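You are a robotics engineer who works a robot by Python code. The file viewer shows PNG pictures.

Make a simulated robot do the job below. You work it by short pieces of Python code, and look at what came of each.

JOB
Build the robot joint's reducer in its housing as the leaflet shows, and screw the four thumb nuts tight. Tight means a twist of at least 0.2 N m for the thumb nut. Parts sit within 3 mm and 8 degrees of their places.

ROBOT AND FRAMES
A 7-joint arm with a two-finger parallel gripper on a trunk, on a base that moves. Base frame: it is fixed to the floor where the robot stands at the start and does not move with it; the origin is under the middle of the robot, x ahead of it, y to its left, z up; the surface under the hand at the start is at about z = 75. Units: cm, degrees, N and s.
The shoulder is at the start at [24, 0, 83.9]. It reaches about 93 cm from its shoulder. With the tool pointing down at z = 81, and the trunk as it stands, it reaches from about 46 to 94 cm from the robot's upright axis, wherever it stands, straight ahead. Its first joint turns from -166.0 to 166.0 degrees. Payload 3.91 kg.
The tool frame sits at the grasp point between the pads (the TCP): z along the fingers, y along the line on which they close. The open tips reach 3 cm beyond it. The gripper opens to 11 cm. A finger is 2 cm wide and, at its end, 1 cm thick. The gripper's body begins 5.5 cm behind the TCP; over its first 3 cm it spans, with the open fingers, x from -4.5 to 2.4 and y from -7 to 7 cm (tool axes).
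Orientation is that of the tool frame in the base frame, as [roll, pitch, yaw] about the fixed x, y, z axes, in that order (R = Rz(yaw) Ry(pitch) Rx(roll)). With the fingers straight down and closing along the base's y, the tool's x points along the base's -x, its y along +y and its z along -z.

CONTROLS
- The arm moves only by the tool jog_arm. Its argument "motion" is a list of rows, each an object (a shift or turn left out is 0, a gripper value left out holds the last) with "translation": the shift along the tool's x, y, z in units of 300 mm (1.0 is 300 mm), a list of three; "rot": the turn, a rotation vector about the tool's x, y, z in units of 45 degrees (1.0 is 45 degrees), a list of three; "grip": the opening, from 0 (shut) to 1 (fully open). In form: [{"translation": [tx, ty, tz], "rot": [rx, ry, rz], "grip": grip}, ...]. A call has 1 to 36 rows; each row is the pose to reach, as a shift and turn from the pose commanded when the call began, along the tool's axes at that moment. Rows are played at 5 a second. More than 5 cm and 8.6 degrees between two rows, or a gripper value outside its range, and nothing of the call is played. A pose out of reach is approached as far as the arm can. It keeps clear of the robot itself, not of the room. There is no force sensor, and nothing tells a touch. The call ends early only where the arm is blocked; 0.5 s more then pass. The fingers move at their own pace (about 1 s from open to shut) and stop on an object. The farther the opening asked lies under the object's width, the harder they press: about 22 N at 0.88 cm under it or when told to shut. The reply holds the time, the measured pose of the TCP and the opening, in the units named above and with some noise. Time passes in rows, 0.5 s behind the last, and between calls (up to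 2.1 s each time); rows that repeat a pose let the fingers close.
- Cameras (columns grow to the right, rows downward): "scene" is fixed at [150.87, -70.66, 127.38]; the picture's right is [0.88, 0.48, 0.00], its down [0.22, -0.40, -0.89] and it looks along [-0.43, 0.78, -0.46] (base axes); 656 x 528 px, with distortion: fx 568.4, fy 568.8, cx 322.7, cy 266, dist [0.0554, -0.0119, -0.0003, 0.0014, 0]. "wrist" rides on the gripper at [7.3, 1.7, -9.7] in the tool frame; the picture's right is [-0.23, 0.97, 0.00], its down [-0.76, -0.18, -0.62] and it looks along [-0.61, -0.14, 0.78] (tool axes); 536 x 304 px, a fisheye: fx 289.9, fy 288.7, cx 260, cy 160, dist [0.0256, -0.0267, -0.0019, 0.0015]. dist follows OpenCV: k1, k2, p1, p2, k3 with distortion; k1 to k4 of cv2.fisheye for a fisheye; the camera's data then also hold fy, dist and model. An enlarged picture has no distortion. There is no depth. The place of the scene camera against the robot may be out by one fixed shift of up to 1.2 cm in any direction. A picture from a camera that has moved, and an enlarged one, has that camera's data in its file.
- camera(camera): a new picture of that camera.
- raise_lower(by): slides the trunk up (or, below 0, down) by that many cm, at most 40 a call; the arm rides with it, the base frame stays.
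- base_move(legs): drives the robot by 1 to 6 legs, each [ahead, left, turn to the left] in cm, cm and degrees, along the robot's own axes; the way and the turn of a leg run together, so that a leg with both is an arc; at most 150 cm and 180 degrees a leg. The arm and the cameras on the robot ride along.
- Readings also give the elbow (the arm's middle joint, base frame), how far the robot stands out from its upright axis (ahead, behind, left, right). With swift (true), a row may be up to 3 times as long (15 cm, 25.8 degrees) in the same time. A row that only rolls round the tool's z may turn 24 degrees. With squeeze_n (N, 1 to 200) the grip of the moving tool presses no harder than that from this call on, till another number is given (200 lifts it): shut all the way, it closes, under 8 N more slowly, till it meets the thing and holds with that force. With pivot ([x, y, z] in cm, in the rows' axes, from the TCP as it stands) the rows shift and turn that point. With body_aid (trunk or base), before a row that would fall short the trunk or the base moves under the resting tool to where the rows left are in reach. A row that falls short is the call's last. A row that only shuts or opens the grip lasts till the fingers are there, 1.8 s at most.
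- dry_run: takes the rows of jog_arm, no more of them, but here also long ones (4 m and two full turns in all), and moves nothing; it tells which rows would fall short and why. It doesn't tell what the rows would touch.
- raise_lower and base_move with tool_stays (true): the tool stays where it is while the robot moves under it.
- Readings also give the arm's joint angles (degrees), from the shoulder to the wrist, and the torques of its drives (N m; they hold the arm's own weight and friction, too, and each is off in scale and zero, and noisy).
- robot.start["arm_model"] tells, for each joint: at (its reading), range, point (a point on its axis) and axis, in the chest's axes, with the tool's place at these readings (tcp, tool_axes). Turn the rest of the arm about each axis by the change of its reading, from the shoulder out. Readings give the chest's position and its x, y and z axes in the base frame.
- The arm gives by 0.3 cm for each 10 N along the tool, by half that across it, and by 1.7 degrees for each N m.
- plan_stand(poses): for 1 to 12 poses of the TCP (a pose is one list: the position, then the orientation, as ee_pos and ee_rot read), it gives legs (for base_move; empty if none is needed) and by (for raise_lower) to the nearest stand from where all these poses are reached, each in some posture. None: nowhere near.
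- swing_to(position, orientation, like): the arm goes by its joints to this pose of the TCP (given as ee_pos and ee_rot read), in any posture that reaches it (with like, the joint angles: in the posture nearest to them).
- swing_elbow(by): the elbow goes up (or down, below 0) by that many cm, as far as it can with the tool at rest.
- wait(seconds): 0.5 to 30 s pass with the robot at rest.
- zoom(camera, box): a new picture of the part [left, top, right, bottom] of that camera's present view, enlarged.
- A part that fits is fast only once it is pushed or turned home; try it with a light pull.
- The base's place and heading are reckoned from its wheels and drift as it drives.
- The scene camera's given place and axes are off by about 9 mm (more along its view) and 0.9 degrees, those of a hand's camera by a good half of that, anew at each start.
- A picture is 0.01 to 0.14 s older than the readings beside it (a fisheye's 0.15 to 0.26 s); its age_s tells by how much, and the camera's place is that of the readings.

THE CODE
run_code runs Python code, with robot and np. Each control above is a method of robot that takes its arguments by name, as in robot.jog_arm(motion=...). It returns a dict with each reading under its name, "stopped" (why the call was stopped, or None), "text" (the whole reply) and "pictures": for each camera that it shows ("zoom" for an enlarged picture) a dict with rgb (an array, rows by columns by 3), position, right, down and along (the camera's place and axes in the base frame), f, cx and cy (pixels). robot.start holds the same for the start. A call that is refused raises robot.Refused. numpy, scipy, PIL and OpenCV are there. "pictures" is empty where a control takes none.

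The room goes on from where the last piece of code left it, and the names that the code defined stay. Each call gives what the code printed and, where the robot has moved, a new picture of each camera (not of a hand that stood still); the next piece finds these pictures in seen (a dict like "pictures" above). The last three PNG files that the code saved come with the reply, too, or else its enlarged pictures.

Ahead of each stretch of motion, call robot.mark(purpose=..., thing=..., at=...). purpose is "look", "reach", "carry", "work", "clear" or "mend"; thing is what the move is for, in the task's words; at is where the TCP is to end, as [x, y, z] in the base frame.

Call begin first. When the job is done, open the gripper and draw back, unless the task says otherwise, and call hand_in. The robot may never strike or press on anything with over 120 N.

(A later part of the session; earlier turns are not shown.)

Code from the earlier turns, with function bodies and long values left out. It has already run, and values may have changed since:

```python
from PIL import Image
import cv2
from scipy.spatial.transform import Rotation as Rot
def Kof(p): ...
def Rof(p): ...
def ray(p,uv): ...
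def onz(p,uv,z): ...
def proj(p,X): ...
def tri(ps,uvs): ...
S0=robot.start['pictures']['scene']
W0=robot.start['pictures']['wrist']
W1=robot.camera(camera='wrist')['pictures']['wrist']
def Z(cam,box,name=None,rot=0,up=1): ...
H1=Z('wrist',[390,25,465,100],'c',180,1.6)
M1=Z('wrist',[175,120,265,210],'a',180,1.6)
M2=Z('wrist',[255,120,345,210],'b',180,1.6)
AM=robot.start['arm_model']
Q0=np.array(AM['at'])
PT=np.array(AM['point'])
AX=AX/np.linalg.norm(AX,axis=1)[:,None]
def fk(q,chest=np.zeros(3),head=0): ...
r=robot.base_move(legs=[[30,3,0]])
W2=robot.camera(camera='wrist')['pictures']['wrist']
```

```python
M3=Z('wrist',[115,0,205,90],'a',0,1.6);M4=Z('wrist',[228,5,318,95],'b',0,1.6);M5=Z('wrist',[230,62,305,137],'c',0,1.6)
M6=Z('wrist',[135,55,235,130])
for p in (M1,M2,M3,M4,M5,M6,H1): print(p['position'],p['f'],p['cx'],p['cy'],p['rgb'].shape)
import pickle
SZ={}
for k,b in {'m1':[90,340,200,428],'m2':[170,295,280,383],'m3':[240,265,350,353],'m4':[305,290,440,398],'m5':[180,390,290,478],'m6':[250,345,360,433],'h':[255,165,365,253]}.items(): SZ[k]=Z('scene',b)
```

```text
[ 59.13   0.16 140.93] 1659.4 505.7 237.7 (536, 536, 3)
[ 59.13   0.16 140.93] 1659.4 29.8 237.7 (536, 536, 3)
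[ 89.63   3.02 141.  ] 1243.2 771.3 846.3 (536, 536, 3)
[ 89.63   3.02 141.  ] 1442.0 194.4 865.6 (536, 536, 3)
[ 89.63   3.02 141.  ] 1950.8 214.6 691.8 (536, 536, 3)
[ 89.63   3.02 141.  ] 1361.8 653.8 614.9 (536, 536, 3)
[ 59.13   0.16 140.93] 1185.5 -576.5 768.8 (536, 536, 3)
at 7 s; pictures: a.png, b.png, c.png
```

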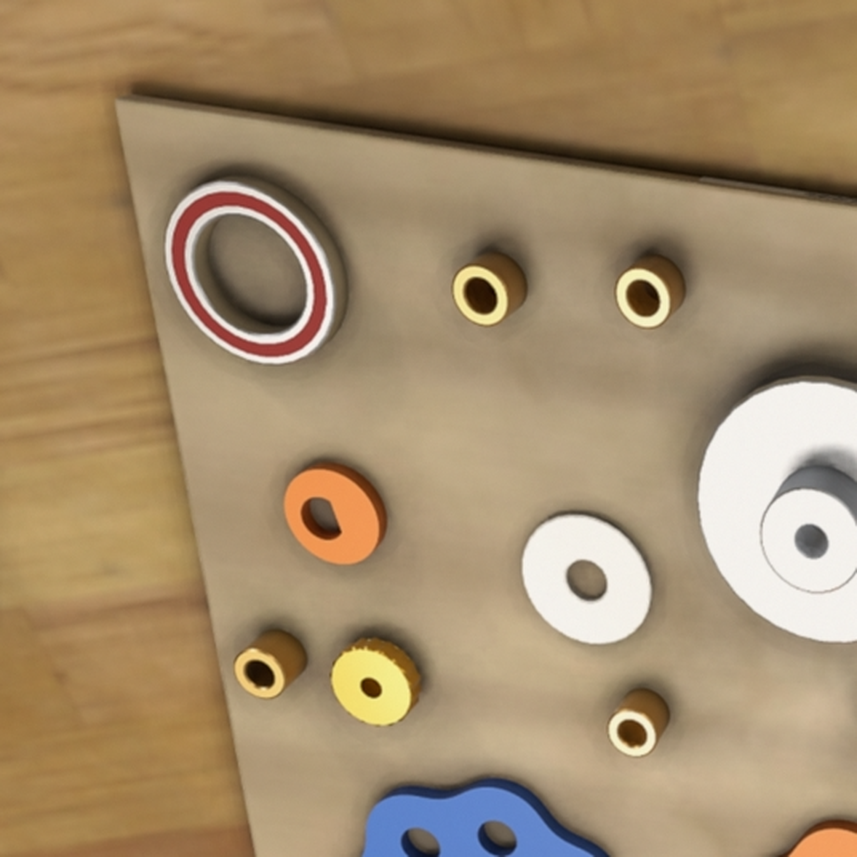

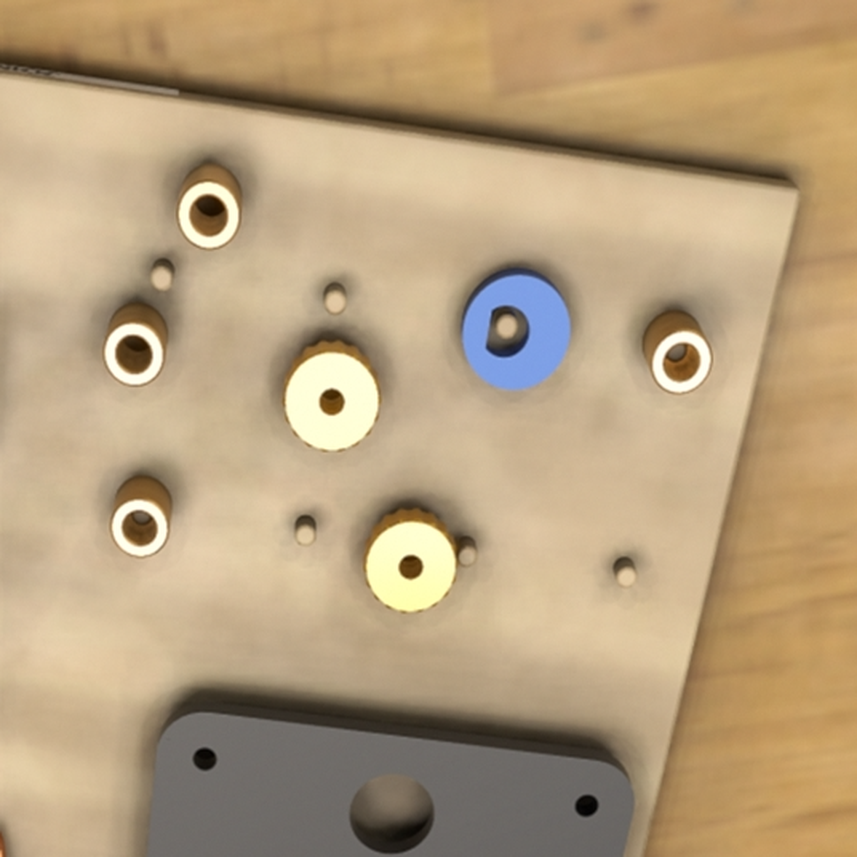

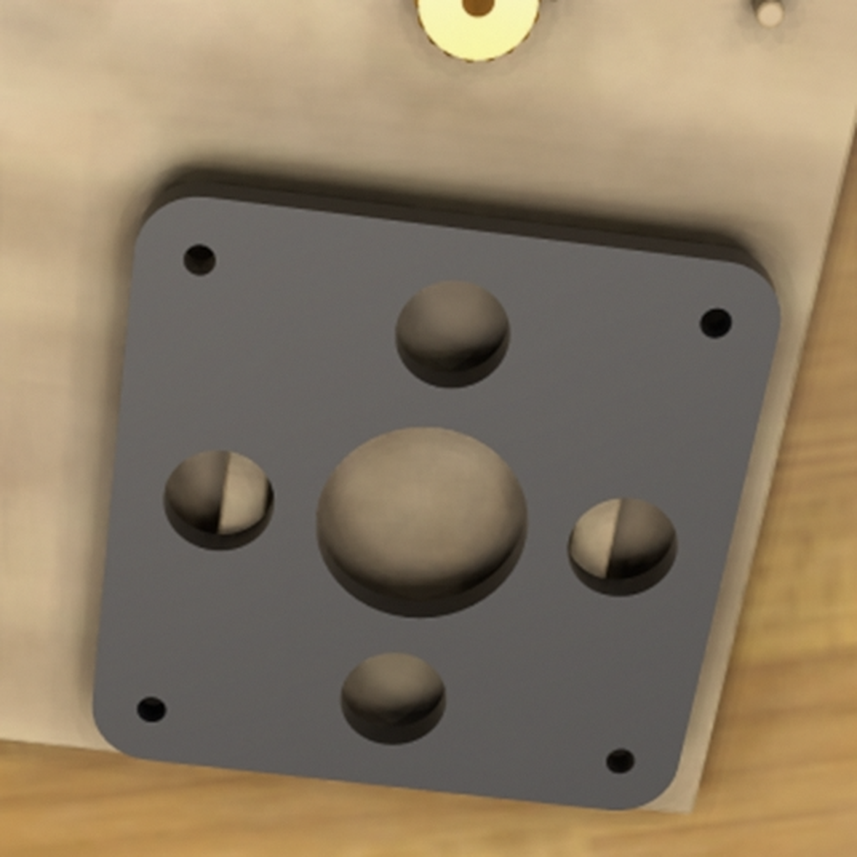

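```python
for i in range(6):
    r=robot.camera(camera='wrist');p=r['pictures']['wrist']
    print([k for k in r.keys()] if i==0 else '',p['position'],np.array(p['along']).round(4).tolist(),np.array(p['right']).round(4).tolist(),p['age_s'],r.get('ee_pos'),r.get('ee_rot'))
print(r['text'])
d=robot.dry_run(motion=[{'translation':[0,0,0.1]}]);print(d)
for n in ['m1','m3','h']: Image.fromarray(SZ[n]['rgb']).resize((1050,843),Image.LANCZOS).save(n+'.png')
```

```text
['stopped', 'text', 'taken', 'pictures'] [ 89.63   3.02 141.  ] [0.6079, -0.1416, -0.7813] [0.2272, 0.9739, 0.0002] 0.231 None None
 [ 89.63   3.02 141.  ] [0.6079, -0.1416, -0.7813] [0.2272, 0.9739, 0.0002] 0.231 None None
 [ 89.63   3.02 141.  ] [0.6079, -0.1416, -0.7813] [0.2272, 0.9739, 0.0002] 0.231 None None
 [ 89.63   3.02 141.  ] [0.6079, -0.1416, -0.7813] [0.2272, 0.9739, 0.0002] 0.231 None None
 [ 89.63   3.02 141.  ] [0.6079, -0.1416, -0.7813] [0.2272, 0.9739, 0.0002] 0.231 None None
 [ 89.63   3.02 141.  ] [0.6079, -0.1416, -0.7813] [0.2272, 0.9739, 0.0002] 0.231 None None
taken
{'stopped': None, 'text': 'every row is in reach', 'every row is in reach': '', 'pictures': {}}
at 7 s; pictures: scene, wrist, m1.png, m3.png, h.png
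```

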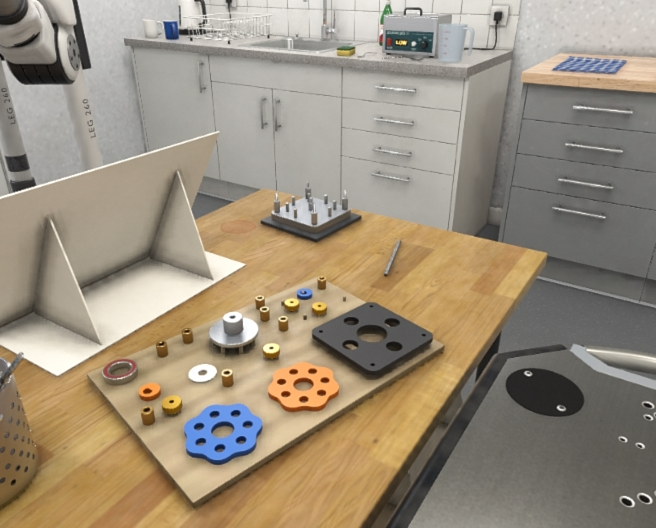

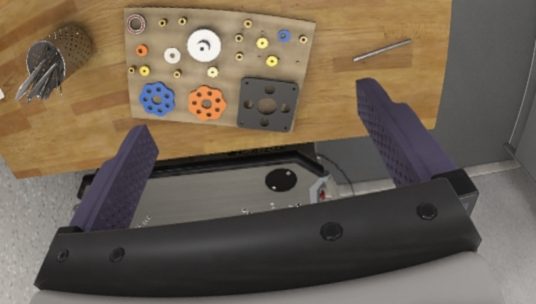

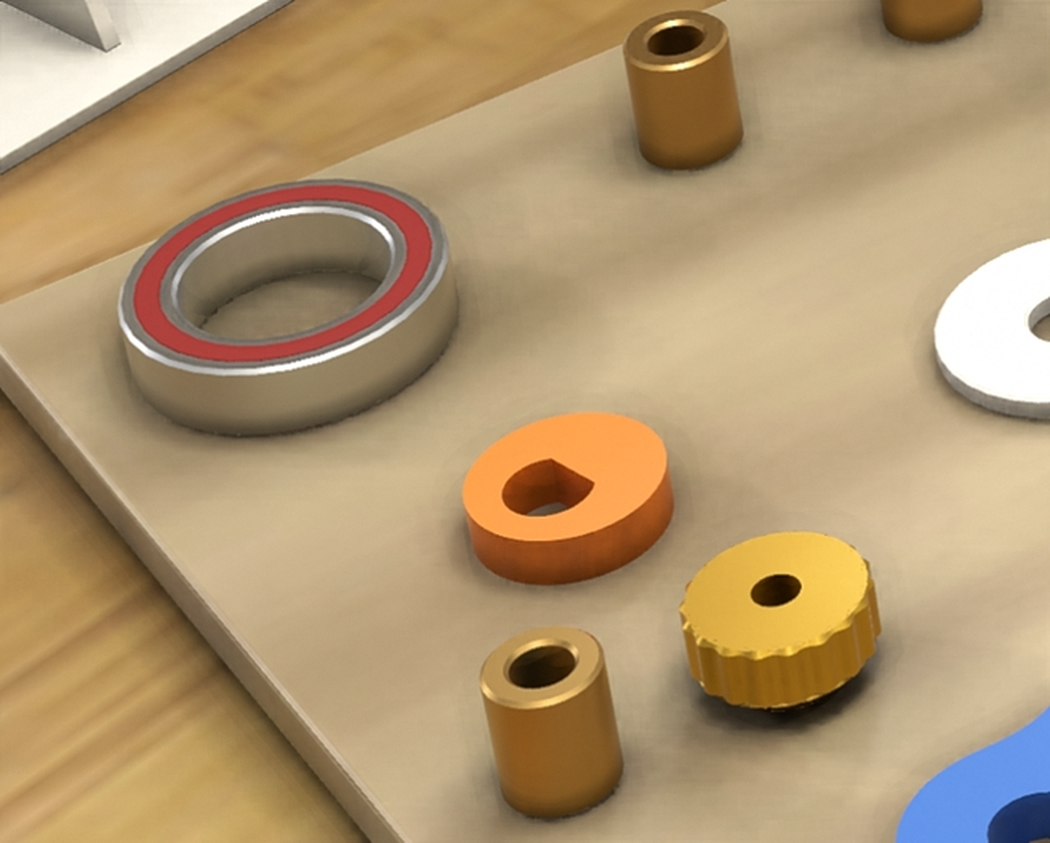

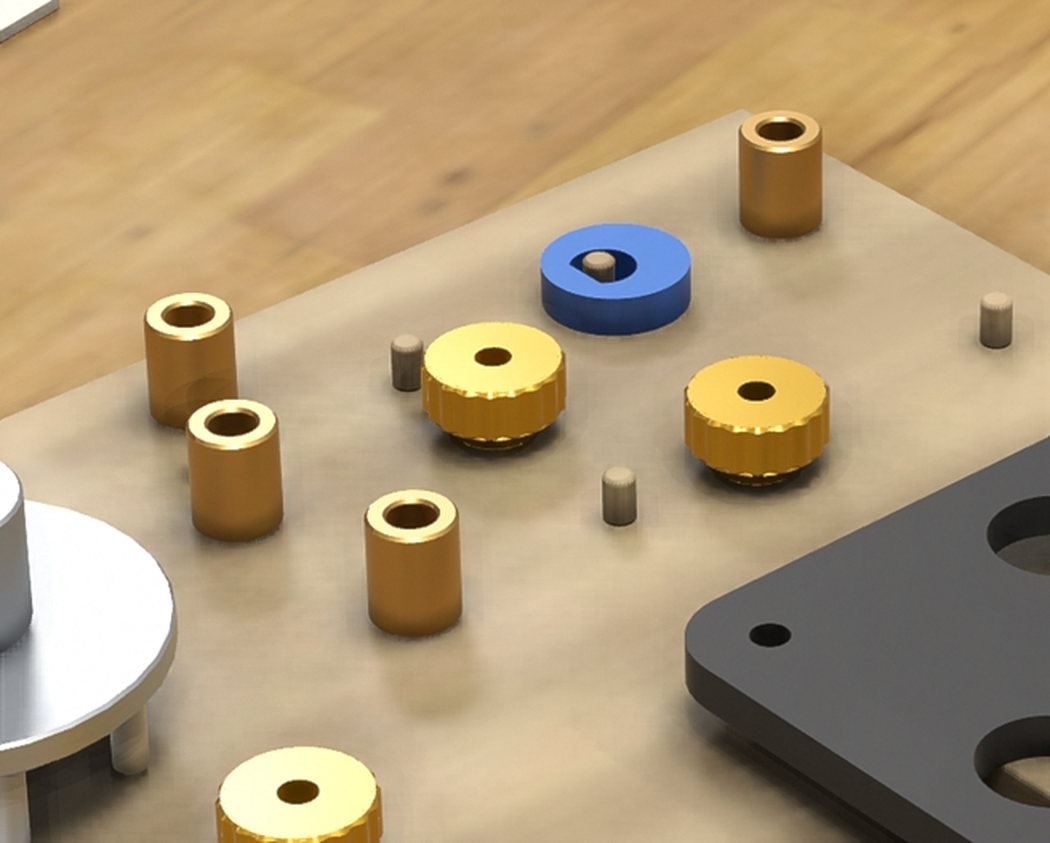

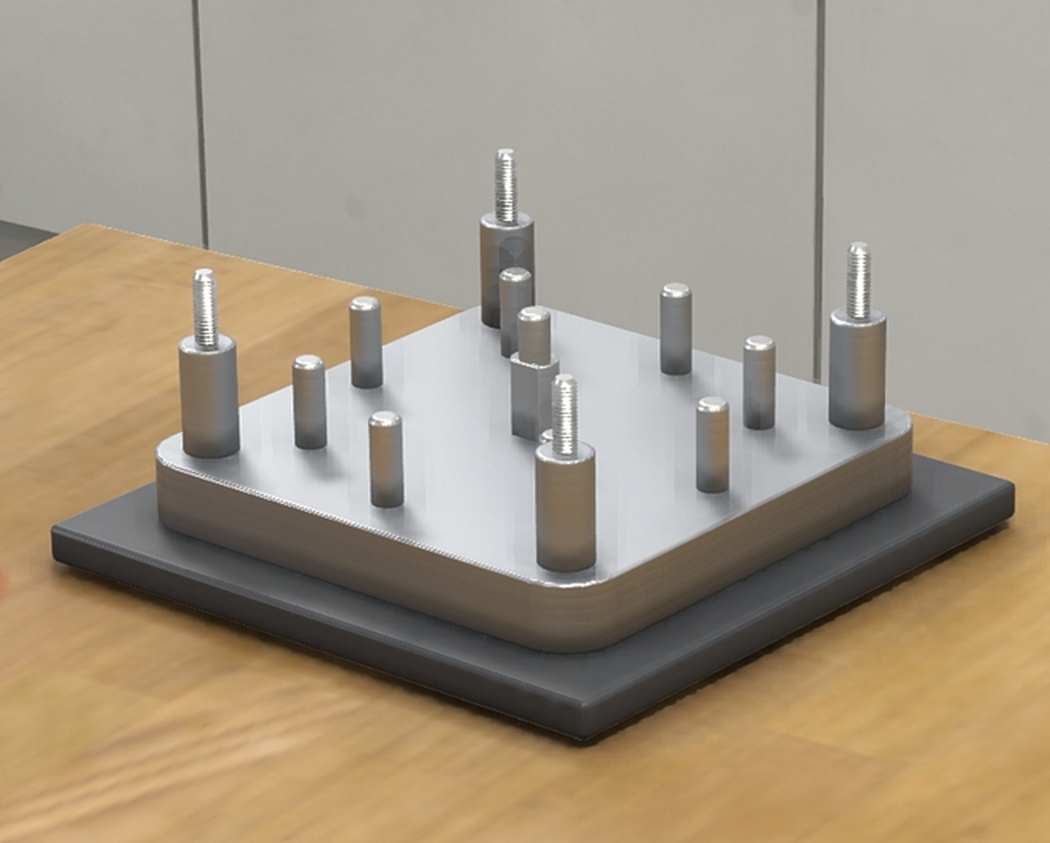

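```python
from scipy.optimize import least_squares
import scipy.sparse as sp
# views: name -> dict(kind, pos, R) ; observations are kept as unit rays in the camera's frame
VIEWS={};OBS=[]
def addview(n,p,kind): VIEWS[n]=dict(kind=kind,pos=np.array(p['position'],float),R=Rot.from_matrix(Rof(p)).as_matrix())
def camray(p,uv):
    q=dict(p);q.update(right=[1,0,0],down=[0,1,0],along=[0,0,1]);return ray(q,uv)[0]
def disp(p,uv,s=1.6,rot=False):
    h,w=p['rgb'].shape[:2];u,v=(np.array(uv,float)+.5)/s-.5
    return (w-1-u,h-1-v) if rot else (u,v)
def obs(view,p,name,uv,sig=1.0): OBS.append((view,name,camray(p,uv),sig/p['f']))
addview('S',S0,'scene');addview('W1',W1,'pre');addview('W2',W2,'wrist')
def many(view,p,d,rot=False,s=1.6):
    for k,uv in d.items(): obs(view,p,k,disp(p,uv,s,rot))
many('W2',M3,dict(brg=(247,272),rA=(479,293),rB=(643,297),rC=(260,673),rD=(632,733),n1=(371,687),wash=(587,579),hub=(811,540),camO=(333,515)))
many('W2',M4,dict(rE=(209,215),rF=(133,354),rG=(139,527),rH=(680,361),n2=(332,401),n3=(410,567),camB=(516,332)))
many('W2',M5,dict(c0=(199,260),c1=(715,323),c2=(620,761),c3=(151,709)))
many('W1',M1,dict(rB=(304,750),rC=(746,454),rD=(366,405),n1=(636,447),n4=(91,415),wash=(405,549),hub=(142,524),camO=(657,594)),True)
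many('W1',M2,dict(rE=(560,715),rF=(636,622),rG=(643,502),rH=(151,617),n2=(465,596),n3=(404,481),camB=(301,650),c0=(602,343),c1=(259,310),c3=(660,100),c2=(342,72)),True)
many('S',SZ['m1'],dict(brg=(283,276),rA=(676,39),rC=(541,666),n1=(776,590),camO=(565,477)))
many('S',SZ['m3'],dict(rE=(189,314),rF=(232,423),rG=(411,515),rH=(780,130),n2=(493,356),n3=(756,390),n4=(297,792),camB=(616,264),c0=(770,634)))
many('W1',H1,dict(s0=(312,118),s3=(655,103),s1=(145,477),s2=(529,459),p0=(517,141),p7=(617,182),p6=(627,295),p5=(532,423),p4=(383,485),p3=(276,436),p2=(280,310),p1=(381,191),sh=(437,293)),True)
many('S',SZ['h'],dict(s0=(859,245),s3=(564,378),s1=(505,152),s2=(204,272),p0=(712,402),p6=(385,416),p5=(308,360),p4=(365,301),p3=(515,272),p2=(676,288),p1=(760,341),sh=(533,312)))
CAL=dict(m=np.zeros(6),s=np.zeros(6),o=np.zeros(3));PTS={}
def vpose(v,cal,dv=np.zeros(6)):
    pos,R=v['pos'],v['R']
    if v['kind']=='scene':
        return pos+cal['s'][:3],Rot.from_rotvec(cal['s'][3:]).as_matrix()@R
    pos=pos+R.T@cal['m'][:3]+dv[:3];R=Rot.from_rotvec(cal['m'][3:]).as_matrix()@R@Rot.from_rotvec(dv[3:]).as_matrix()
    if v['kind']=='pre':
        H=Rot.from_euler('z',cal['o'][2]).as_matrix();pos=H@(pos-[30,0,0])+[30+cal['o'][0],cal['o'][1],0];R=R@H.T
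    return pos,R
def BA(extra=None,vs=(0.08,np.radians(0.1)),verbose=True):
    names=[n for n in dict.fromkeys(o[1] for o in OBS) if sum(o[1]==n for o in OBS)>=2]
    ob=[o for o in OBS if o[1] in names];vn=list(VIEWS)
    for n in names:
        if n not in PTS:
            A=np.zeros((3,3));b=np.zeros(3)
            for o in ob:
                if o[1]==n:
                    pos,R=vpose(VIEWS[o[0]],CAL);d=R.T@o[2];M=np.eye(3)-np.outer(d,d);A+=M;b+=M@pos
            PTS[n]=np.linalg.solve(A,b)
    x0=np.r_[CAL['m'],CAL['s'],CAL['o'],np.concatenate([VIEWS[v].get('dv',np.zeros(6)) for v in vn]),np.concatenate([PTS[n] for n in names])]
    vi=np.array([vn.index(o[0]) for o in ob]);pi=np.array([names.index(o[1]) for o in ob]);D=np.array([o[2] for o in ob]);sg=np.array([o[3] for o in ob])
    E1=np.cross(D,[0,1,0]);E1/=np.linalg.norm(E1,axis=1)[:,None];E2=np.cross(D,E1)
    def un(x): return dict(m=x[:6],s=x[6:12],o=x[12:15]),x[15:15+6*len(vn)].reshape(-1,6),x[15+6*len(vn):].reshape(-1,3)
    def f(x):
        cal,dv,P=un(x);pr=[vpose(VIEWS[v],cal,dv[i]) for i,v in enumerate(vn)]
        pos=np.array([a for a,b in pr])[vi];R=np.array([b for a,b in pr])[vi]
        c=np.einsum('nij,nj->ni',R,P[pi]-pos);c/=np.linalg.norm(c,axis=1)[:,None]
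        res=[(c*E1).sum(1)/sg,(c*E2).sum(1)/sg,cal['m'][:3]/.35,cal['m'][3:]/.006,cal['s'][:3]/1.0,cal['s'][3:]/.012,cal['o']/[.5,.5,.008],(dv[:,:3]/vs[0]).ravel(),(dv[:,3:]/vs[1]).ravel()]
        if extra: res.append(extra(dict(zip(names,P)),cal))
        return np.concatenate(res)
    s=least_squares(f,x0,x_scale='jac',loss='soft_l1',f_scale=2.5);cal,dv,P=un(s.x)
    CAL.update(cal);PTS.update(zip(names,P))
    for i,v in enumerate(vn): VIEWS[v]['dv']=dv[i]
    n=len(ob);e=np.hypot(s.fun[:n],s.fun[n:2*n])
    if verbose:
        print('rms',np.sqrt((e**2).mean()).round(2),'worst',[(ob[i][0],ob[i][1],round(e[i],1)) for i in np.argsort(-e)[:5]])
        print('mount',cal['m'][:3],np.degrees(cal['m'][3:]),'scene',cal['s'][:3],np.degrees(cal['s'][3:]),'odo',cal['o'][:2],np.degrees(cal['o'][2]).round(2))
    return s
def flat(P,cal):
    r=[]
    for g in (['r'+c for c in 'ABCDEFGH'],['n1','n2','n3','n4'],['c0','c1','c2','c3'],['s0','s1','s2','s3'],['p%d'%i for i in range(8)]):
        z=np.array([P[k][2] for k in g if k in P]);r+=list((z-z.mean())/.02)
    return np.array(r)
BA(flat)
for k,v in PTS.items(): print(k,v)
```

```text
rms 0.42 worst [('W1', 's0', np.float64(1.4)), ('W1', 'camB', np.float64(1.1)), ('W1', 's3', np.float64(0.9)), ('W1', 's1', np.float64(0.8)), ('W2', 'camB', np.float64(0.8))]
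mount [ 0.02 -0.07  0.  ] [ 0.07 -0.21 -0.08] scene [ 0.41 -0.23  0.37] [ 0.37 -0.22 -0.41] odo [0.31 0.05] -0.13
brg [ 94.35 -26.84  76.91]
rA [ 96.27 -20.31  77.76]
rB [ 97.4  -15.83  77.76]
rC [104.64 -32.09  77.76]
rD [109.17 -21.35  77.76]
n1 [105.99 -29.09  77.31]
wash [104.71 -21.34  76.08]
hub [104.08 -12.77  80.68]
camO [101.01 -28.02  76.55]
rE [101.84  -2.18  77.77]
rF [104.56  -4.91  77.77]
rG [108.86  -5.95  77.77]
rH [107.96   8.84  77.76]
n2 [106.99  -0.19  77.3 ]
n3 [111.73   0.96  77.31]
camB [106.64   4.82  76.52]
c0 [115.73  -5.93  77.52]
c1 [119.67   4.58  77.52]
c2 [130.22   0.65  77.52]
c3 [126.27  -9.88  77.52]
n4 [111.1  -13.01  77.31]
s0 [96.37 41.7  82.01]
s3 [94.28 30.67 82.01]
s1 [85.32 43.71 82.01]
s2 [83.22 32.75 82.01]
p0 [95.23 36.22 79.66]
p6 [88.79 31.81 79.66]
p5 [85.25 34.1  79.66]
p4 [84.38 38.23 79.66]
p3 [86.68 41.78 79.66]
p2 [90.85 42.64 79.66]
p1 [94.39 40.35 79.66]
sh [89.79 37.21 80.65]
at 7 s; pictures: none, as the robot has not moved
```

```python
from scipy.ndimage import map_coordinates,gaussian_filter
def cor(p,view=None,kind='wrist'):
    v=VIEWS[view] if view else dict(kind=kind,pos=np.array(p['position'],float),R=Rot.from_matrix(Rof(p)).as_matrix())
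    pos,R=vpose(v,CAL,v.get('dv',np.zeros(6)));q=dict(p);q.update(position=pos,right=R[0],down=R[1],along=R[2]);return q
def circ(c,r,a=None):
    if a is None: a=np.linspace(0,2*np.pi,90)
    return np.c_[c[0]+r*np.cos(a),c[1]+r*np.sin(a),np.full(len(a),c[2])]
def edges(p,X,Xn,w,pol=0,sm=1.0):
    im=p.setdefault('_sm',{}).get(sm)
    if im is None: im=p['_sm'][sm]=gaussian_filter(p['rgb'].astype(float),(sm,sm,0))
    uv=proj(p,X);t=proj(p,Xn[0])-uv;t/=np.linalg.norm(t,axis=1)[:,None];n=np.c_[t[:,1],-t[:,0]]
    n*=np.sign(((proj(p,Xn[1])-uv)*n).sum(1))[:,None]
    s=np.arange(-w-.5,w+.51,.25);G=uv[:,None,:]+s[None,:,None]*n[:,None,:]
    V=np.stack([map_coordinates(im[...,k],[G[...,1],G[...,0]],order=1,mode='nearest') for k in range(3)],-1)
    d=V[:,4:]-V[:,:-4];s=s[2:-2]
    if np.ndim(pol): g=d@(np.array(pol,float)/np.linalg.norm(pol))
    else: g=np.linalg.norm(d,axis=2) if pol==0 else pol*d.sum(2)/1.732
    i=g.argmax(1);gm=g.max(1);off=np.zeros(len(i))
    for j in range(len(i)):
        a,b=max(0,i[j]-4),min(len(s),i[j]+5);ww=np.clip(g[j,a:b]-.7*gm[j],0,None)+1e-9;off[j]=(ww*s[a:b]).sum()/ww.sum()
    h,wd=im.shape[:2];ok=(i>0)&(i<len(s)-1)&(gm>3)&(uv[:,0]>2)&(uv[:,1]>2)&(uv[:,0]<wd-3)&(uv[:,1]<h-3)
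    return uv+off[:,None]*n,n,ok,gm
def fitc(p,c,r,w=5,pol=0,free='xyr',arc=(0,360),n=72,it=3):
    x=np.r_[c,r].astype(float);idx=['xyzr'.index(k) for k in free]
    arcs=arc if np.ndim(arc)==2 else [arc];a=np.radians(np.concatenate([np.linspace(a0,a1,n//len(arcs),endpoint=False) for a0,a1 in arcs]))
    for k in range(it):
        E,N,ok,gm=edges(p,circ(x,x[3],a),(circ(x,x[3],a+.01),circ(x,x[3]*1.02,a)),w if k==0 else max(2,w*.6**k),pol)
        def f(y):
            z=x.copy();z[idx]=y;return ((proj(p,circ(z,z[3],a))-E)*N).sum(1)[ok]
        s=least_squares(f,x[idx],loss='cauchy',f_scale=.6);x[idx]=s.x
    return x,float(np.median(abs(s.fun))),float((abs(s.fun)<1).sum()/len(a))
def draw(p,curves,name,s=1.6,rot=False):
    im=cv2.resize(np.ascontiguousarray(p['rgb']),None,fx=s,fy=s,interpolation=cv2.INTER_CUBIC)
    cols=[(255,0,0),(0,255,0),(0,255,255),(255,0,255)]
    for i,X in enumerate(curves):
        uv=(proj(p,X)+.5)*s-.5
        if len(uv)==1: cv2.drawMarker(im,tuple(int(round(v)) for v in uv[0]),cols[i%4],cv2.MARKER_CROSS,9,1)
        else: cv2.polylines(im,[(uv*16).astype(np.int32)],False,cols[i%4],1,cv2.LINE_AA,4)
    Image.fromarray(im[::-1,::-1] if rot else im).save(name+'.png')
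m3,m4,m5,m6=[cor(p,'W2') for p in (M3,M4,M5,M6)];sz={k:cor(p,'S') for k,p in SZ.items()}
np.set_printoptions(precision=3)
cc=np.mean([PTS['c%d'%i] for i in range(4)],0)
for n,p,c,r in [('roller o',m4,PTS['rF'],.7),('roller i',m4,PTS['rF'],.43),('nut',m4,PTS['n2'],1.08),('nut i',m4,PTS['n2'],.27),('camB',m4,PTS['camB'],1.25),('camO',m3,PTS['camO'],1.25),('wash',m3,PTS['wash'],1.7),('wash i',m3,PTS['wash'],.53),('brg o',m3,PTS['brg'],2.08),('brg i',m3,PTS['brg'],1.45),('hub',m3,PTS['hub'],1.25),('hub i',m3,PTS['hub'],.4),('cov c',m5,cc,2.4),('cov hole',m5,PTS['c0'],.33),('cov win',m5,cc+((PTS['c0']+PTS['c1'])/2-cc)*.82,1.25),('cov win',m5,cc+((PTS['c0']+PTS['c3'])/2-cc)*.82,1.25),('cov win',m5,cc+((PTS['c2']+PTS['c1'])/2-cc)*.82,1.25)]:
    print(n,fitc(p,c,r))
print(cc)
def dz(p,uv,xy,s=1.6):
    d=ray(p,disp(p,uv,s))[0];o=p['position'];t=((np.array(xy[:2])-o[:2])@d[:2])/(d[:2]@d[:2]);return o+t*d
h=sz['h']
print('post: width',np.linalg.norm(dz(h,(179,350),PTS['s2'])-dz(h,(236,350),PTS['s2'])),'top z',dz(h,(207,346),PTS['s2']),'foot z',dz(h,(211,446),PTS['s2']))
print('stud',np.linalg.norm(dz(h,(194,300),PTS['s2'])-dz(h,(217,300),PTS['s2'])),'pin',np.linalg.norm(dz(h,(369,450),PTS['p6'])-dz(h,(402,450),PTS['p6'])),dz(h,(387,500),PTS['p6']))
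print('shaft',np.linalg.norm(dz(h,(517,330),PTS['sh'])-dz(h,(551,330),PTS['sh'])),np.linalg.norm(dz(h,(511,370),PTS['sh'])-dz(h,(559,370),PTS['sh'])),dz(h,(535,359),PTS['sh']))
q=sz['m3'];print('roller foot',fitc(q,PTS['rG']-[0,0,1.8],.7,free='z',arc=(-120,0)),'cam foot',fitc(q,PTS['camB']-[0,0,.6],1.25,free='z',arc=(-120,0)))
draw(m6,[],'a');draw(sz['m2'],[],'b');draw(sz['m4'],[],'c')
```

```text
roller o (array([104.435,  -4.934,  77.765,   0.611]), 0.42195160150635524, 0.5416666666666666)
roller i (array([104.585,  -4.901,  77.765,   0.472]), 0.0742198351291373, 1.0)
nut (array([107.007,  -0.2  ,  77.3  ,   1.221]), 0.06660822423039799, 1.0)
nut i (array([107.018,  -0.202,  77.3  ,   0.326]), 0.03731481749562823, 1.0)
camB (array([106.645,   4.85 ,  76.523,   1.41 ]), 0.06107746830978975, 1.0)
camO (array([101.071, -28.059,  76.548,   1.408]), 0.056996829984128757, 1.0)
wash (array([104.749, -21.366,  76.08 ,   1.995]), 0.0567874516494525, 1.0)
wash i (array([104.745, -21.362,  76.08 ,   0.641]), 0.0492513932807703, 1.0)
brg o (array([ 94.434, -26.857,  76.906,   2.119]), 0.03997402688712912, 1.0)
brg i (array([ 94.425, -26.839,  76.906,   1.57 ]), 0.09060630441354435, 1.0)
hub (array([104.105, -12.731,  80.681,   1.428]), 0.10203765963070352, 0.7222222222222222)
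hub i (array([104.118, -12.766,  80.681,   0.48 ]), 0.07394000654336329, 1.0)
cov c (array([122.983,  -2.639,  77.519,   2.405]), 0.06890777500679743, 1.0)
cov hole (array([115.743,  -5.939,  77.52 ,   0.339]), 0.03319053180319998, 1.0)
cov win (array([118.648,  -1.02 ,  77.519,   1.25 ]), 0.05751256700820083, 1.0)
cov win (array([121.365,  -6.968,  77.519,   1.248]), 0.12084515927554787, 0.9861111111111112)
cov win (array([124.6  ,   1.688,  77.518,   1.251]), 0.07580865239943774, 0.9583333333333334)
[122.973  -2.646  77.519]
post: width 1.378545501082536 top z [83.218 32.744 80.121] foot z [83.208 32.737 77.515]
stud 0.5537333022799131 pin 0.7844615046534401 [88.771 31.797 77.516]
shaft 0.8287318623484262 1.174236567866811 [89.811 37.228 79.426]
roller foot (array([108.858,  -5.951,  76.042,   0.7  ]), 0.41888597111176196, 0.4166666666666667) cam foot (array([106.644,   4.82 ,  76.025,   1.25 ]), 0.422167910579749, 0.4444444444444444)
at 7 s; pictures: a.png, b.png, c.png
```

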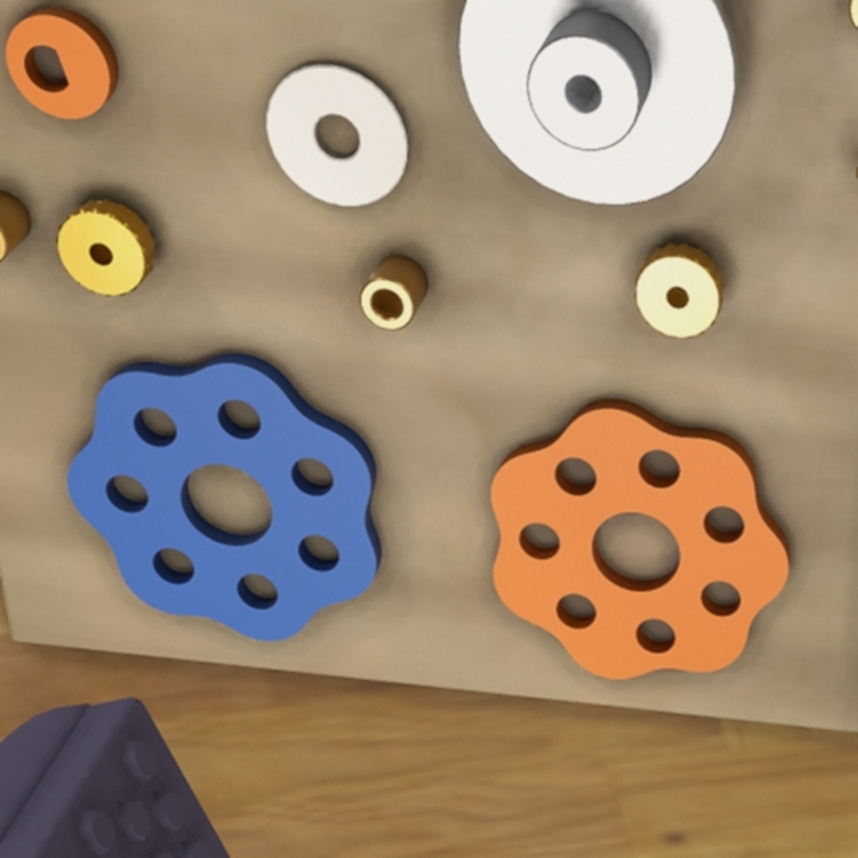

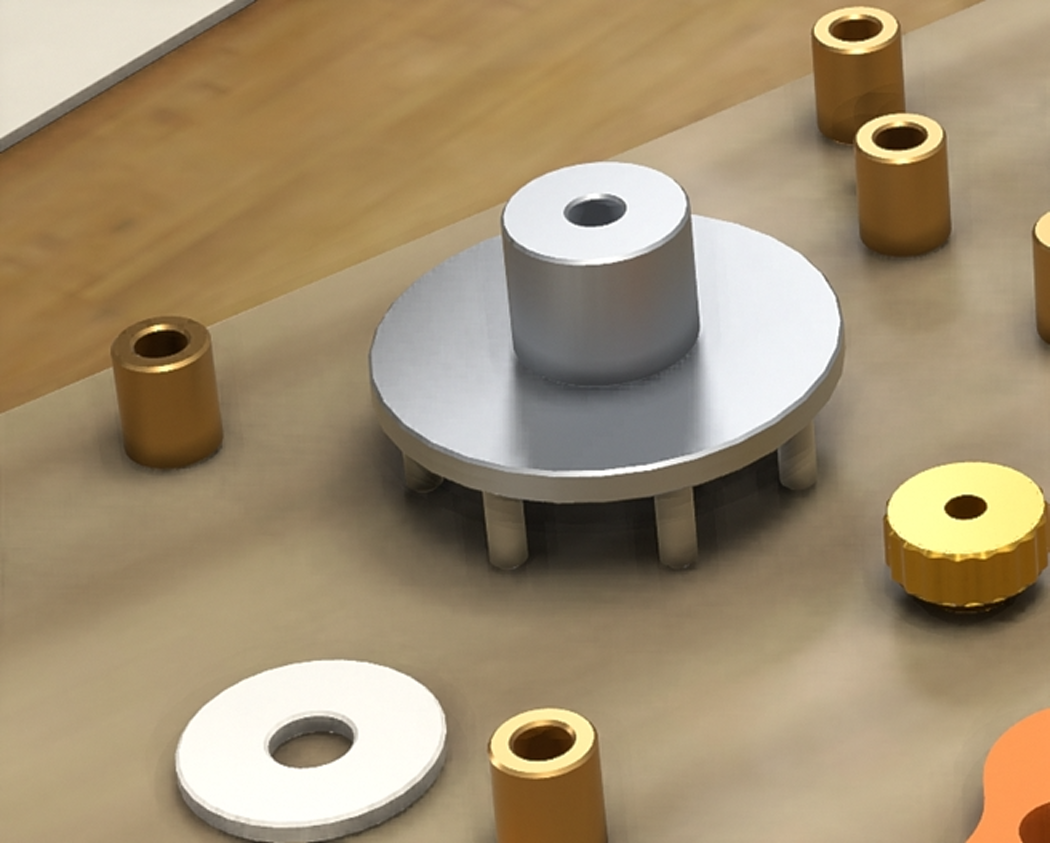

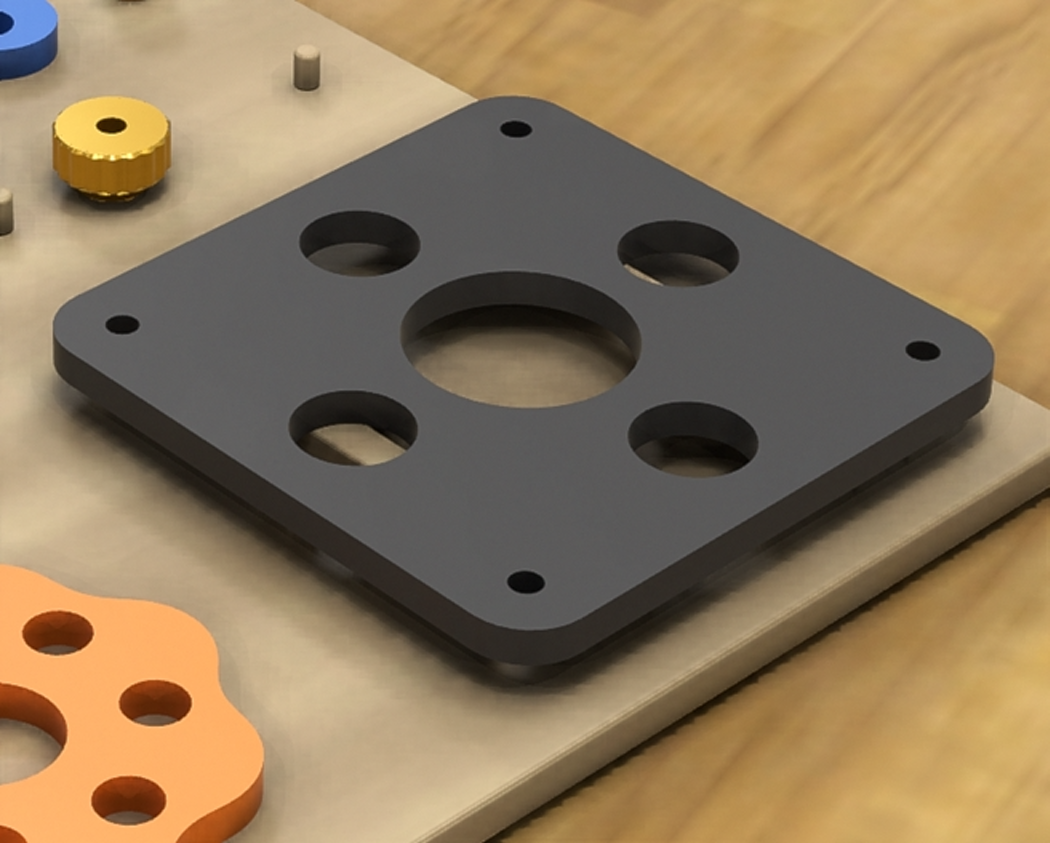

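```python
from scipy.interpolate import CubicSpline
def RT(psi): return Rot.from_euler('z',psi,degrees=True).as_matrix()@np.diag([-1.,1,-1])
CMD=dict(p=np.array([96.8,1.25,131.22]),psi=0.0,g=11.0,T=np.eye(3))
LOG=[];LAST={}
def mkrows(P):
    R0=CMD['T']@RT(CMD['psi']);rows=[]
    for q in P:
        p,psi,g=q[:3];T=q[3] if len(q)>3 else CMD['T']
        if np.allclose(T,CMD['T']) and np.allclose(T,np.eye(3)): rv=np.array([0,0,-(psi-CMD['psi'])])
        else: rv=Rot.from_matrix(R0.T@T@RT(psi)).as_rotvec(degrees=True)
        rows.append(dict(translation=[float(v) for v in R0.T@(np.array(p)-CMD['p'])/30],rot=[float(v) for v in rv/45],grip=float(np.clip(g/11,0,1))))
    return rows
def play(P,dry=False,quiet=False,**kw):
    rows=mkrows(P)
    if dry: return robot.dry_run(motion=rows)['text']
    r=robot.jog_arm(motion=rows,**kw);q=P[-1]
    CMD.update(p=np.array(q[0],float),psi=float(q[1]),g=float(q[2]))
    if len(q)>3: CMD['T']=q[3]
    LAST.clear();LAST.update(r);LOG.append(dict(cmd=dict(CMD),r={k:v for k,v in r.items() if k!='pictures'}))
    if r['stopped'] or not quiet:
        print('t',r['time_s'],'rows',len(rows),'stopped',r['stopped'],'cmd',CMD['p'],round(CMD['psi'],2),'ee',r['ee_pos'],r['ee_rot'],'open',r['opening'])
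        print('   q',r['joint angles'],'elbow',r['elbow'],'tq',r['joint torques'],'chest',r['chest position'])
    if r['stopped']: print(r['text']);raise RuntimeError('stopped')
    return r
def rounded(W,rad):
    W=[np.array(w,float) for w in W];out=[W[0]]
    for i in range(1,len(W)-1):
        a,b,c=W[i-1],W[i],W[i+1];ri=rad[i-1] if np.ndim(rad) else rad
        la,lc=np.linalg.norm(a-b),np.linalg.norm(c-b)
        pa=b+(a-b)/la*min(ri,la*.5);pc=b+(c-b)/lc*min(ri,lc*.5)
        out+=[(1-t)**2*pa+2*t*(1-t)*b+t*t*pc for t in np.linspace(0,1,15)]
    out.append(W[-1]);return np.array(out)
def sstep(t): t=np.clip(t,0,1);return t*t*(3-2*t)
def path(W,psi=None,g=None,rad=12,vmax=4.4,acc=1.1,turn=(0.06,0.9),gs=(0.1,0.7),start=None,nmin=1):
    p0,psi0,g0=start if start else (CMD['p'],CMD['psi'],CMD['g'])
    psi=psi0 if psi is None else psi;g=g0 if g is None else g
    C=rounded([p0]+list(W),rad);s=np.r_[0,np.cumsum(np.linalg.norm(np.diff(C,axis=0),axis=1))];L=max(s[-1],1e-6)
    for n in range(nmin,80):
        k=np.arange(n)+.5;best=None
        v=np.minimum(np.minimum(k,n-k)*acc,vmax)
        if v.sum()<L: continue
        u=np.cumsum(v)/v.sum();t=(np.arange(n)+1)/n
        x=np.clip((t-turn[0])/(turn[1]-turn[0]),0,1);ps=psi0+(psi-psi0)*(.6*x+.4*sstep(x))
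        if n>0 and np.abs(np.diff(np.r_[psi0,ps])).max()<=8.3: break
    return [(np.array([np.interp(ui*L,s,C[:,j]) for j in range(3)]),float(a),float(g0+(g-g0)*sstep((ti-gs[0])/(gs[1]-gs[0])))) for ui,a,ti in zip(u,ps,t)]
ZM=75.78
tgt=np.r_[PTS['rH'][:2],84.0]
P=path([tgt+[0,0,10],tgt],psi=-75,g=3.2)
print(len(P),play(P,dry=True))
robot.mark(purpose='reach',thing='roller 1',at=tgt.tolist())
r=play(P)
```

```text
16 every row is in reach
t 10.3 rows 16 stopped None cmd [107.962   8.842  84.   ] -75.0 ee [108.16, 8.87, 83.99] [179.8, 0.2, 105.1] open 3.19
   q [38.0, 93.7, -107.3, 92.3, -87.2, 72.6, -51.8] elbow [84.93, -16.76, 115.11] tq [0.41, 17.28, 9.21, 0.37, -0.1, -0.18, 0.01] chest [44.37, 2.96, 113.91]
at 10 s; pictures: scene, wrist
```

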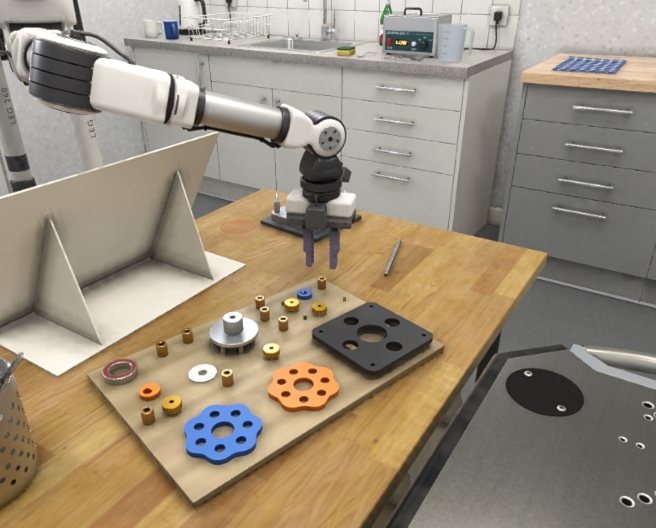

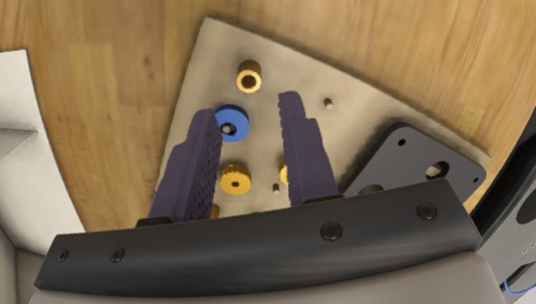

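```python
robot.mark(purpose='reach',thing='roller 1',at=tgt.tolist())
r=robot.swing_elbow(by=13);print(r['text'])
LAST.update(r)
def zat(cam,X,size,name=None,view=None,s=1.6):
    p=robot.camera(camera=cam)['pictures'][cam] if cam=='wrist' else S0
    q=cor(p,'S') if cam=='scene' else cor(p,view)
    u,v=proj(q,X)[0];H,W=p['rgb'].shape[:2];w=size;h=size if cam=='wrist' else size*.8
    l=np.clip(u-w/2,0,W-w);t=np.clip(v-h/2,0,H-h)
    return Z(cam,[l,t,l+w,t+h],name,0,s)
A1=zat('wrist',PTS['rH'],90,'a');A2=Z('wrist',[180,50,340,210],'b',0,1.6);A3=zat('scene',[108,8.8,80],100,'c')
W3=robot.camera(camera='wrist')['pictures']['wrist']
print(W3['position'],W3['right'],W3['along'])
```

```text
time_s: 11.7
ee_pos: [108.15, 8.93, 84.03]
ee_rot: [179.8, 0.3, 105.2]
opening: 3.19
joint angles: [22.5, 117.0, -138.6, 92.4, -54.6, 46.4, -62.1]
joint torques: [1.47, 17.77, 5.14, -4.0, -0.05, 0.05, 0.04]
elbow: [85.88, -7.74, 127.87]
trunk travel left (down, up): [-65.4, 2.9]
robot x, y, heading: [30.21, 2.85, -0.2]
stands out: [83.9, 34.0, 34.0, 34.0]
chest position: [44.35, 2.99, 113.91]
chest axes: [[1.0, -0.0003, 0.0002], [0.0003, 1.0, -0.0002], [-0.0002, 0.0002, 1.0]]
[107.8   16.45  93.82] [0.999 0.036 0.004] [ 0.026 -0.626 -0.78 ]
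at 12 s; pictures: scene, wrist, a.png, b.png, c.png
```

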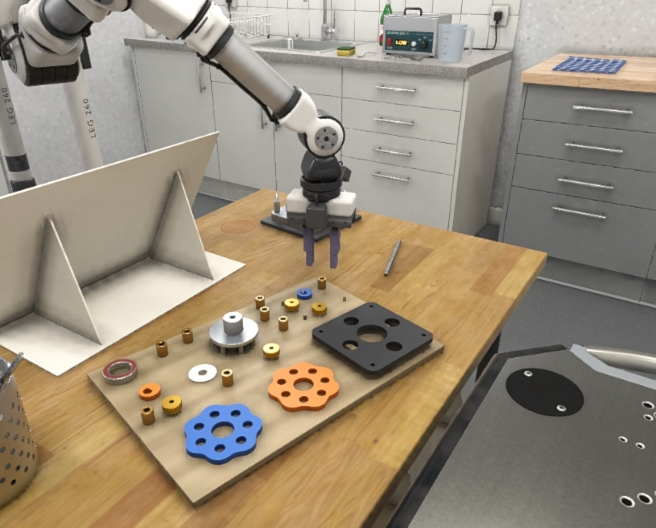

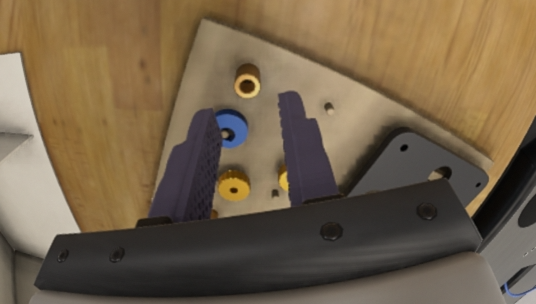

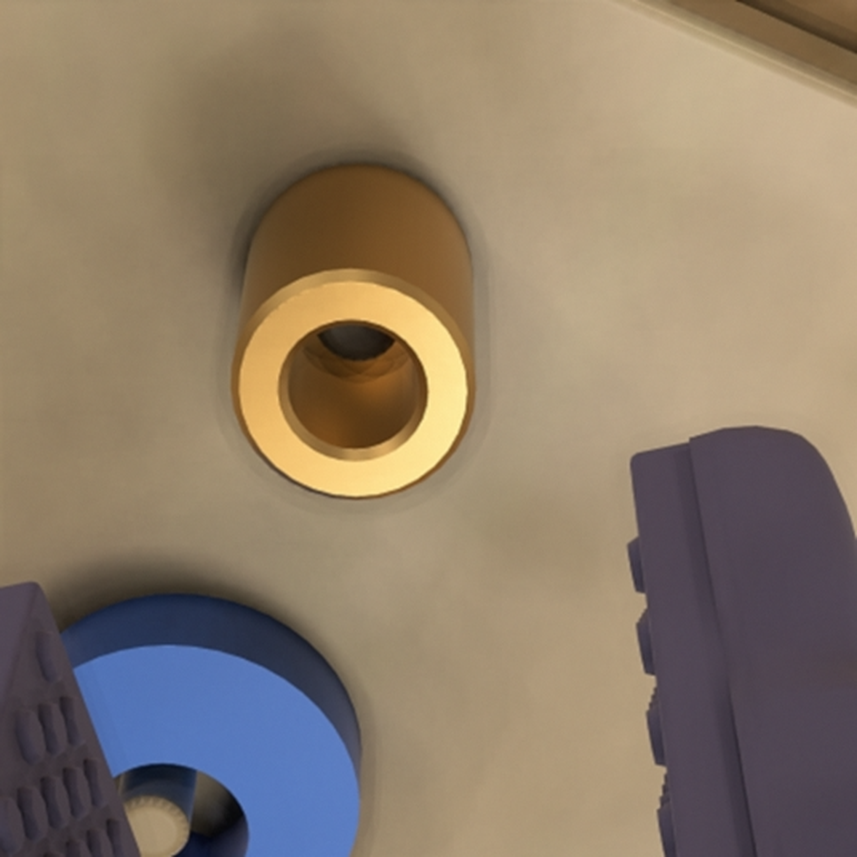

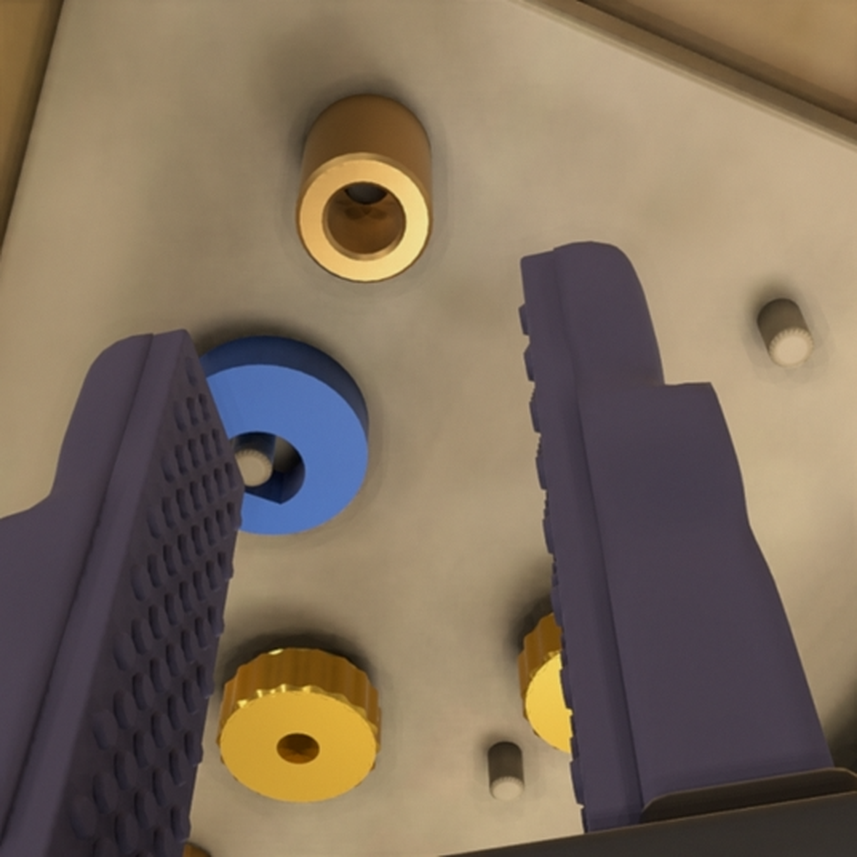

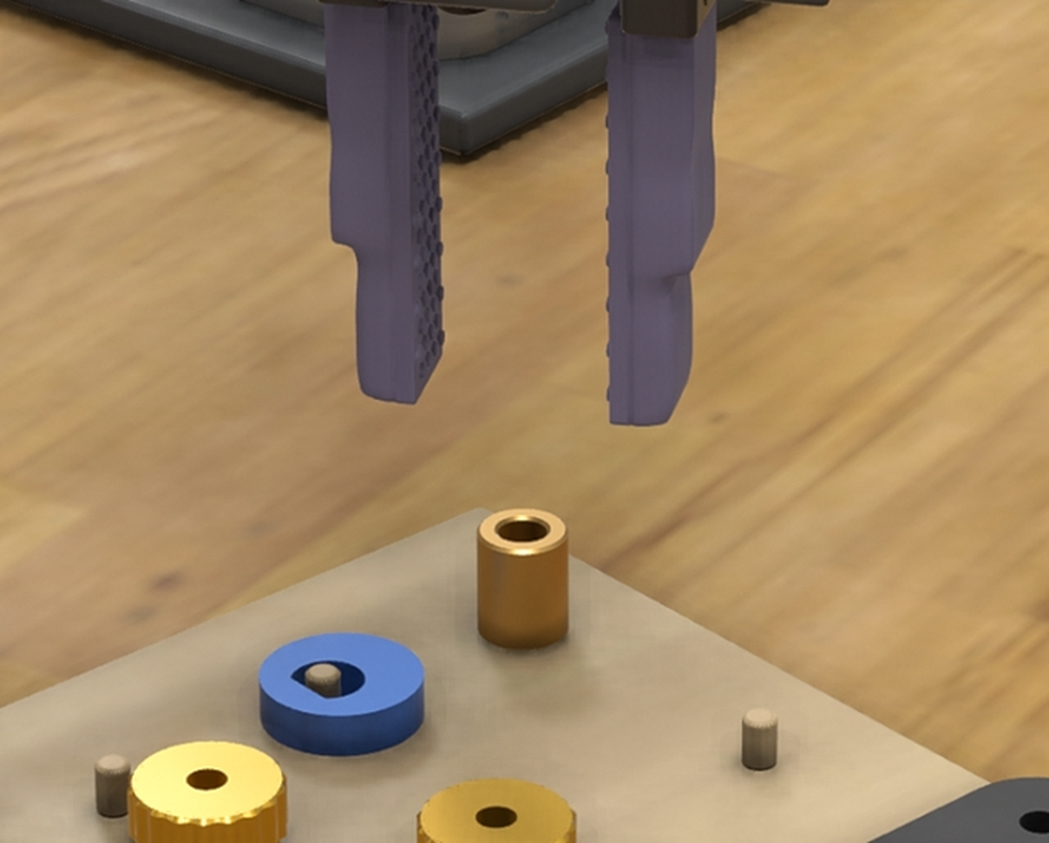

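```python
def Ree(r): return Rot.from_euler('xyz',r['ee_rot'],degrees=True).as_matrix()
np.set_printoptions(precision=4)
for r,p in [(robot.start,W0),(LOG[0]['r'],None),(LAST,W3),(LAST,seen['wrist'])]:
    if p is None: continue
    R=Ree(r);print(R.T@(p['position']-np.array(r['ee_pos'])),(Rof(p)@R).ravel())
print(LAST.keys(), LAST['pictures'].keys())
for r in (robot.start,LOG[0]['r'],LAST):
    p,R,_,_=fk(r['joint angles'],np.array(r['chest position']));print(p,r['ee_pos'],Rot.from_matrix(R).as_euler('xyz',degrees=True),r['ee_rot'])
FR=Z('wrist',[262,75,322,135],'a',0,1.6);FL=Z('wrist',[180,95,240,155],'b',0,1.6)
draw(M6,[],'c')
```

```text
[ 7.4028  1.79   -9.8529] [-0.2266  0.9739  0.0009 -0.7636 -0.1771 -0.621  -0.6046 -0.1415  0.7838]
[ 7.2973  1.6682 -9.8226] [-0.2276  0.9737  0.0001 -0.7618 -0.178  -0.6229 -0.6066 -0.1418  0.7823]
[ 7.2973  1.6682 -9.8226] [-0.2276  0.9737  0.0001 -0.7618 -0.178  -0.6229 -0.6066 -0.1418  0.7823]
dict_keys(['stopped', 'text', 'time_s', 'ee_pos', 'ee_rot', 'opening', 'joint angles', 'joint torques', 'elbow', "joints allow a turn about the tool's z of", 'trunk travel left (down, up)', 'robot x, y, heading', 'stands out', 'chest position', 'chest axes', 'pictures']) dict_keys([])
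[ 66.6539  -1.6309 101.1873] [66.74, -1.69, 101.23] [-179.923     0.0329  179.9386] [180.0, 0.1, 180.0]
[108.3082   8.8439  84.1062] [108.16, 8.87, 83.99] [179.7943   0.266  105.1593] [179.8, 0.2, 105.1]
[108.2811   9.0494  84.1755] [108.15, 8.93, 84.03] [179.6548   0.1752 105.2718] [179.8, 0.3, 105.2]
at 12 s; pictures: a.png, b.png, c.png
```

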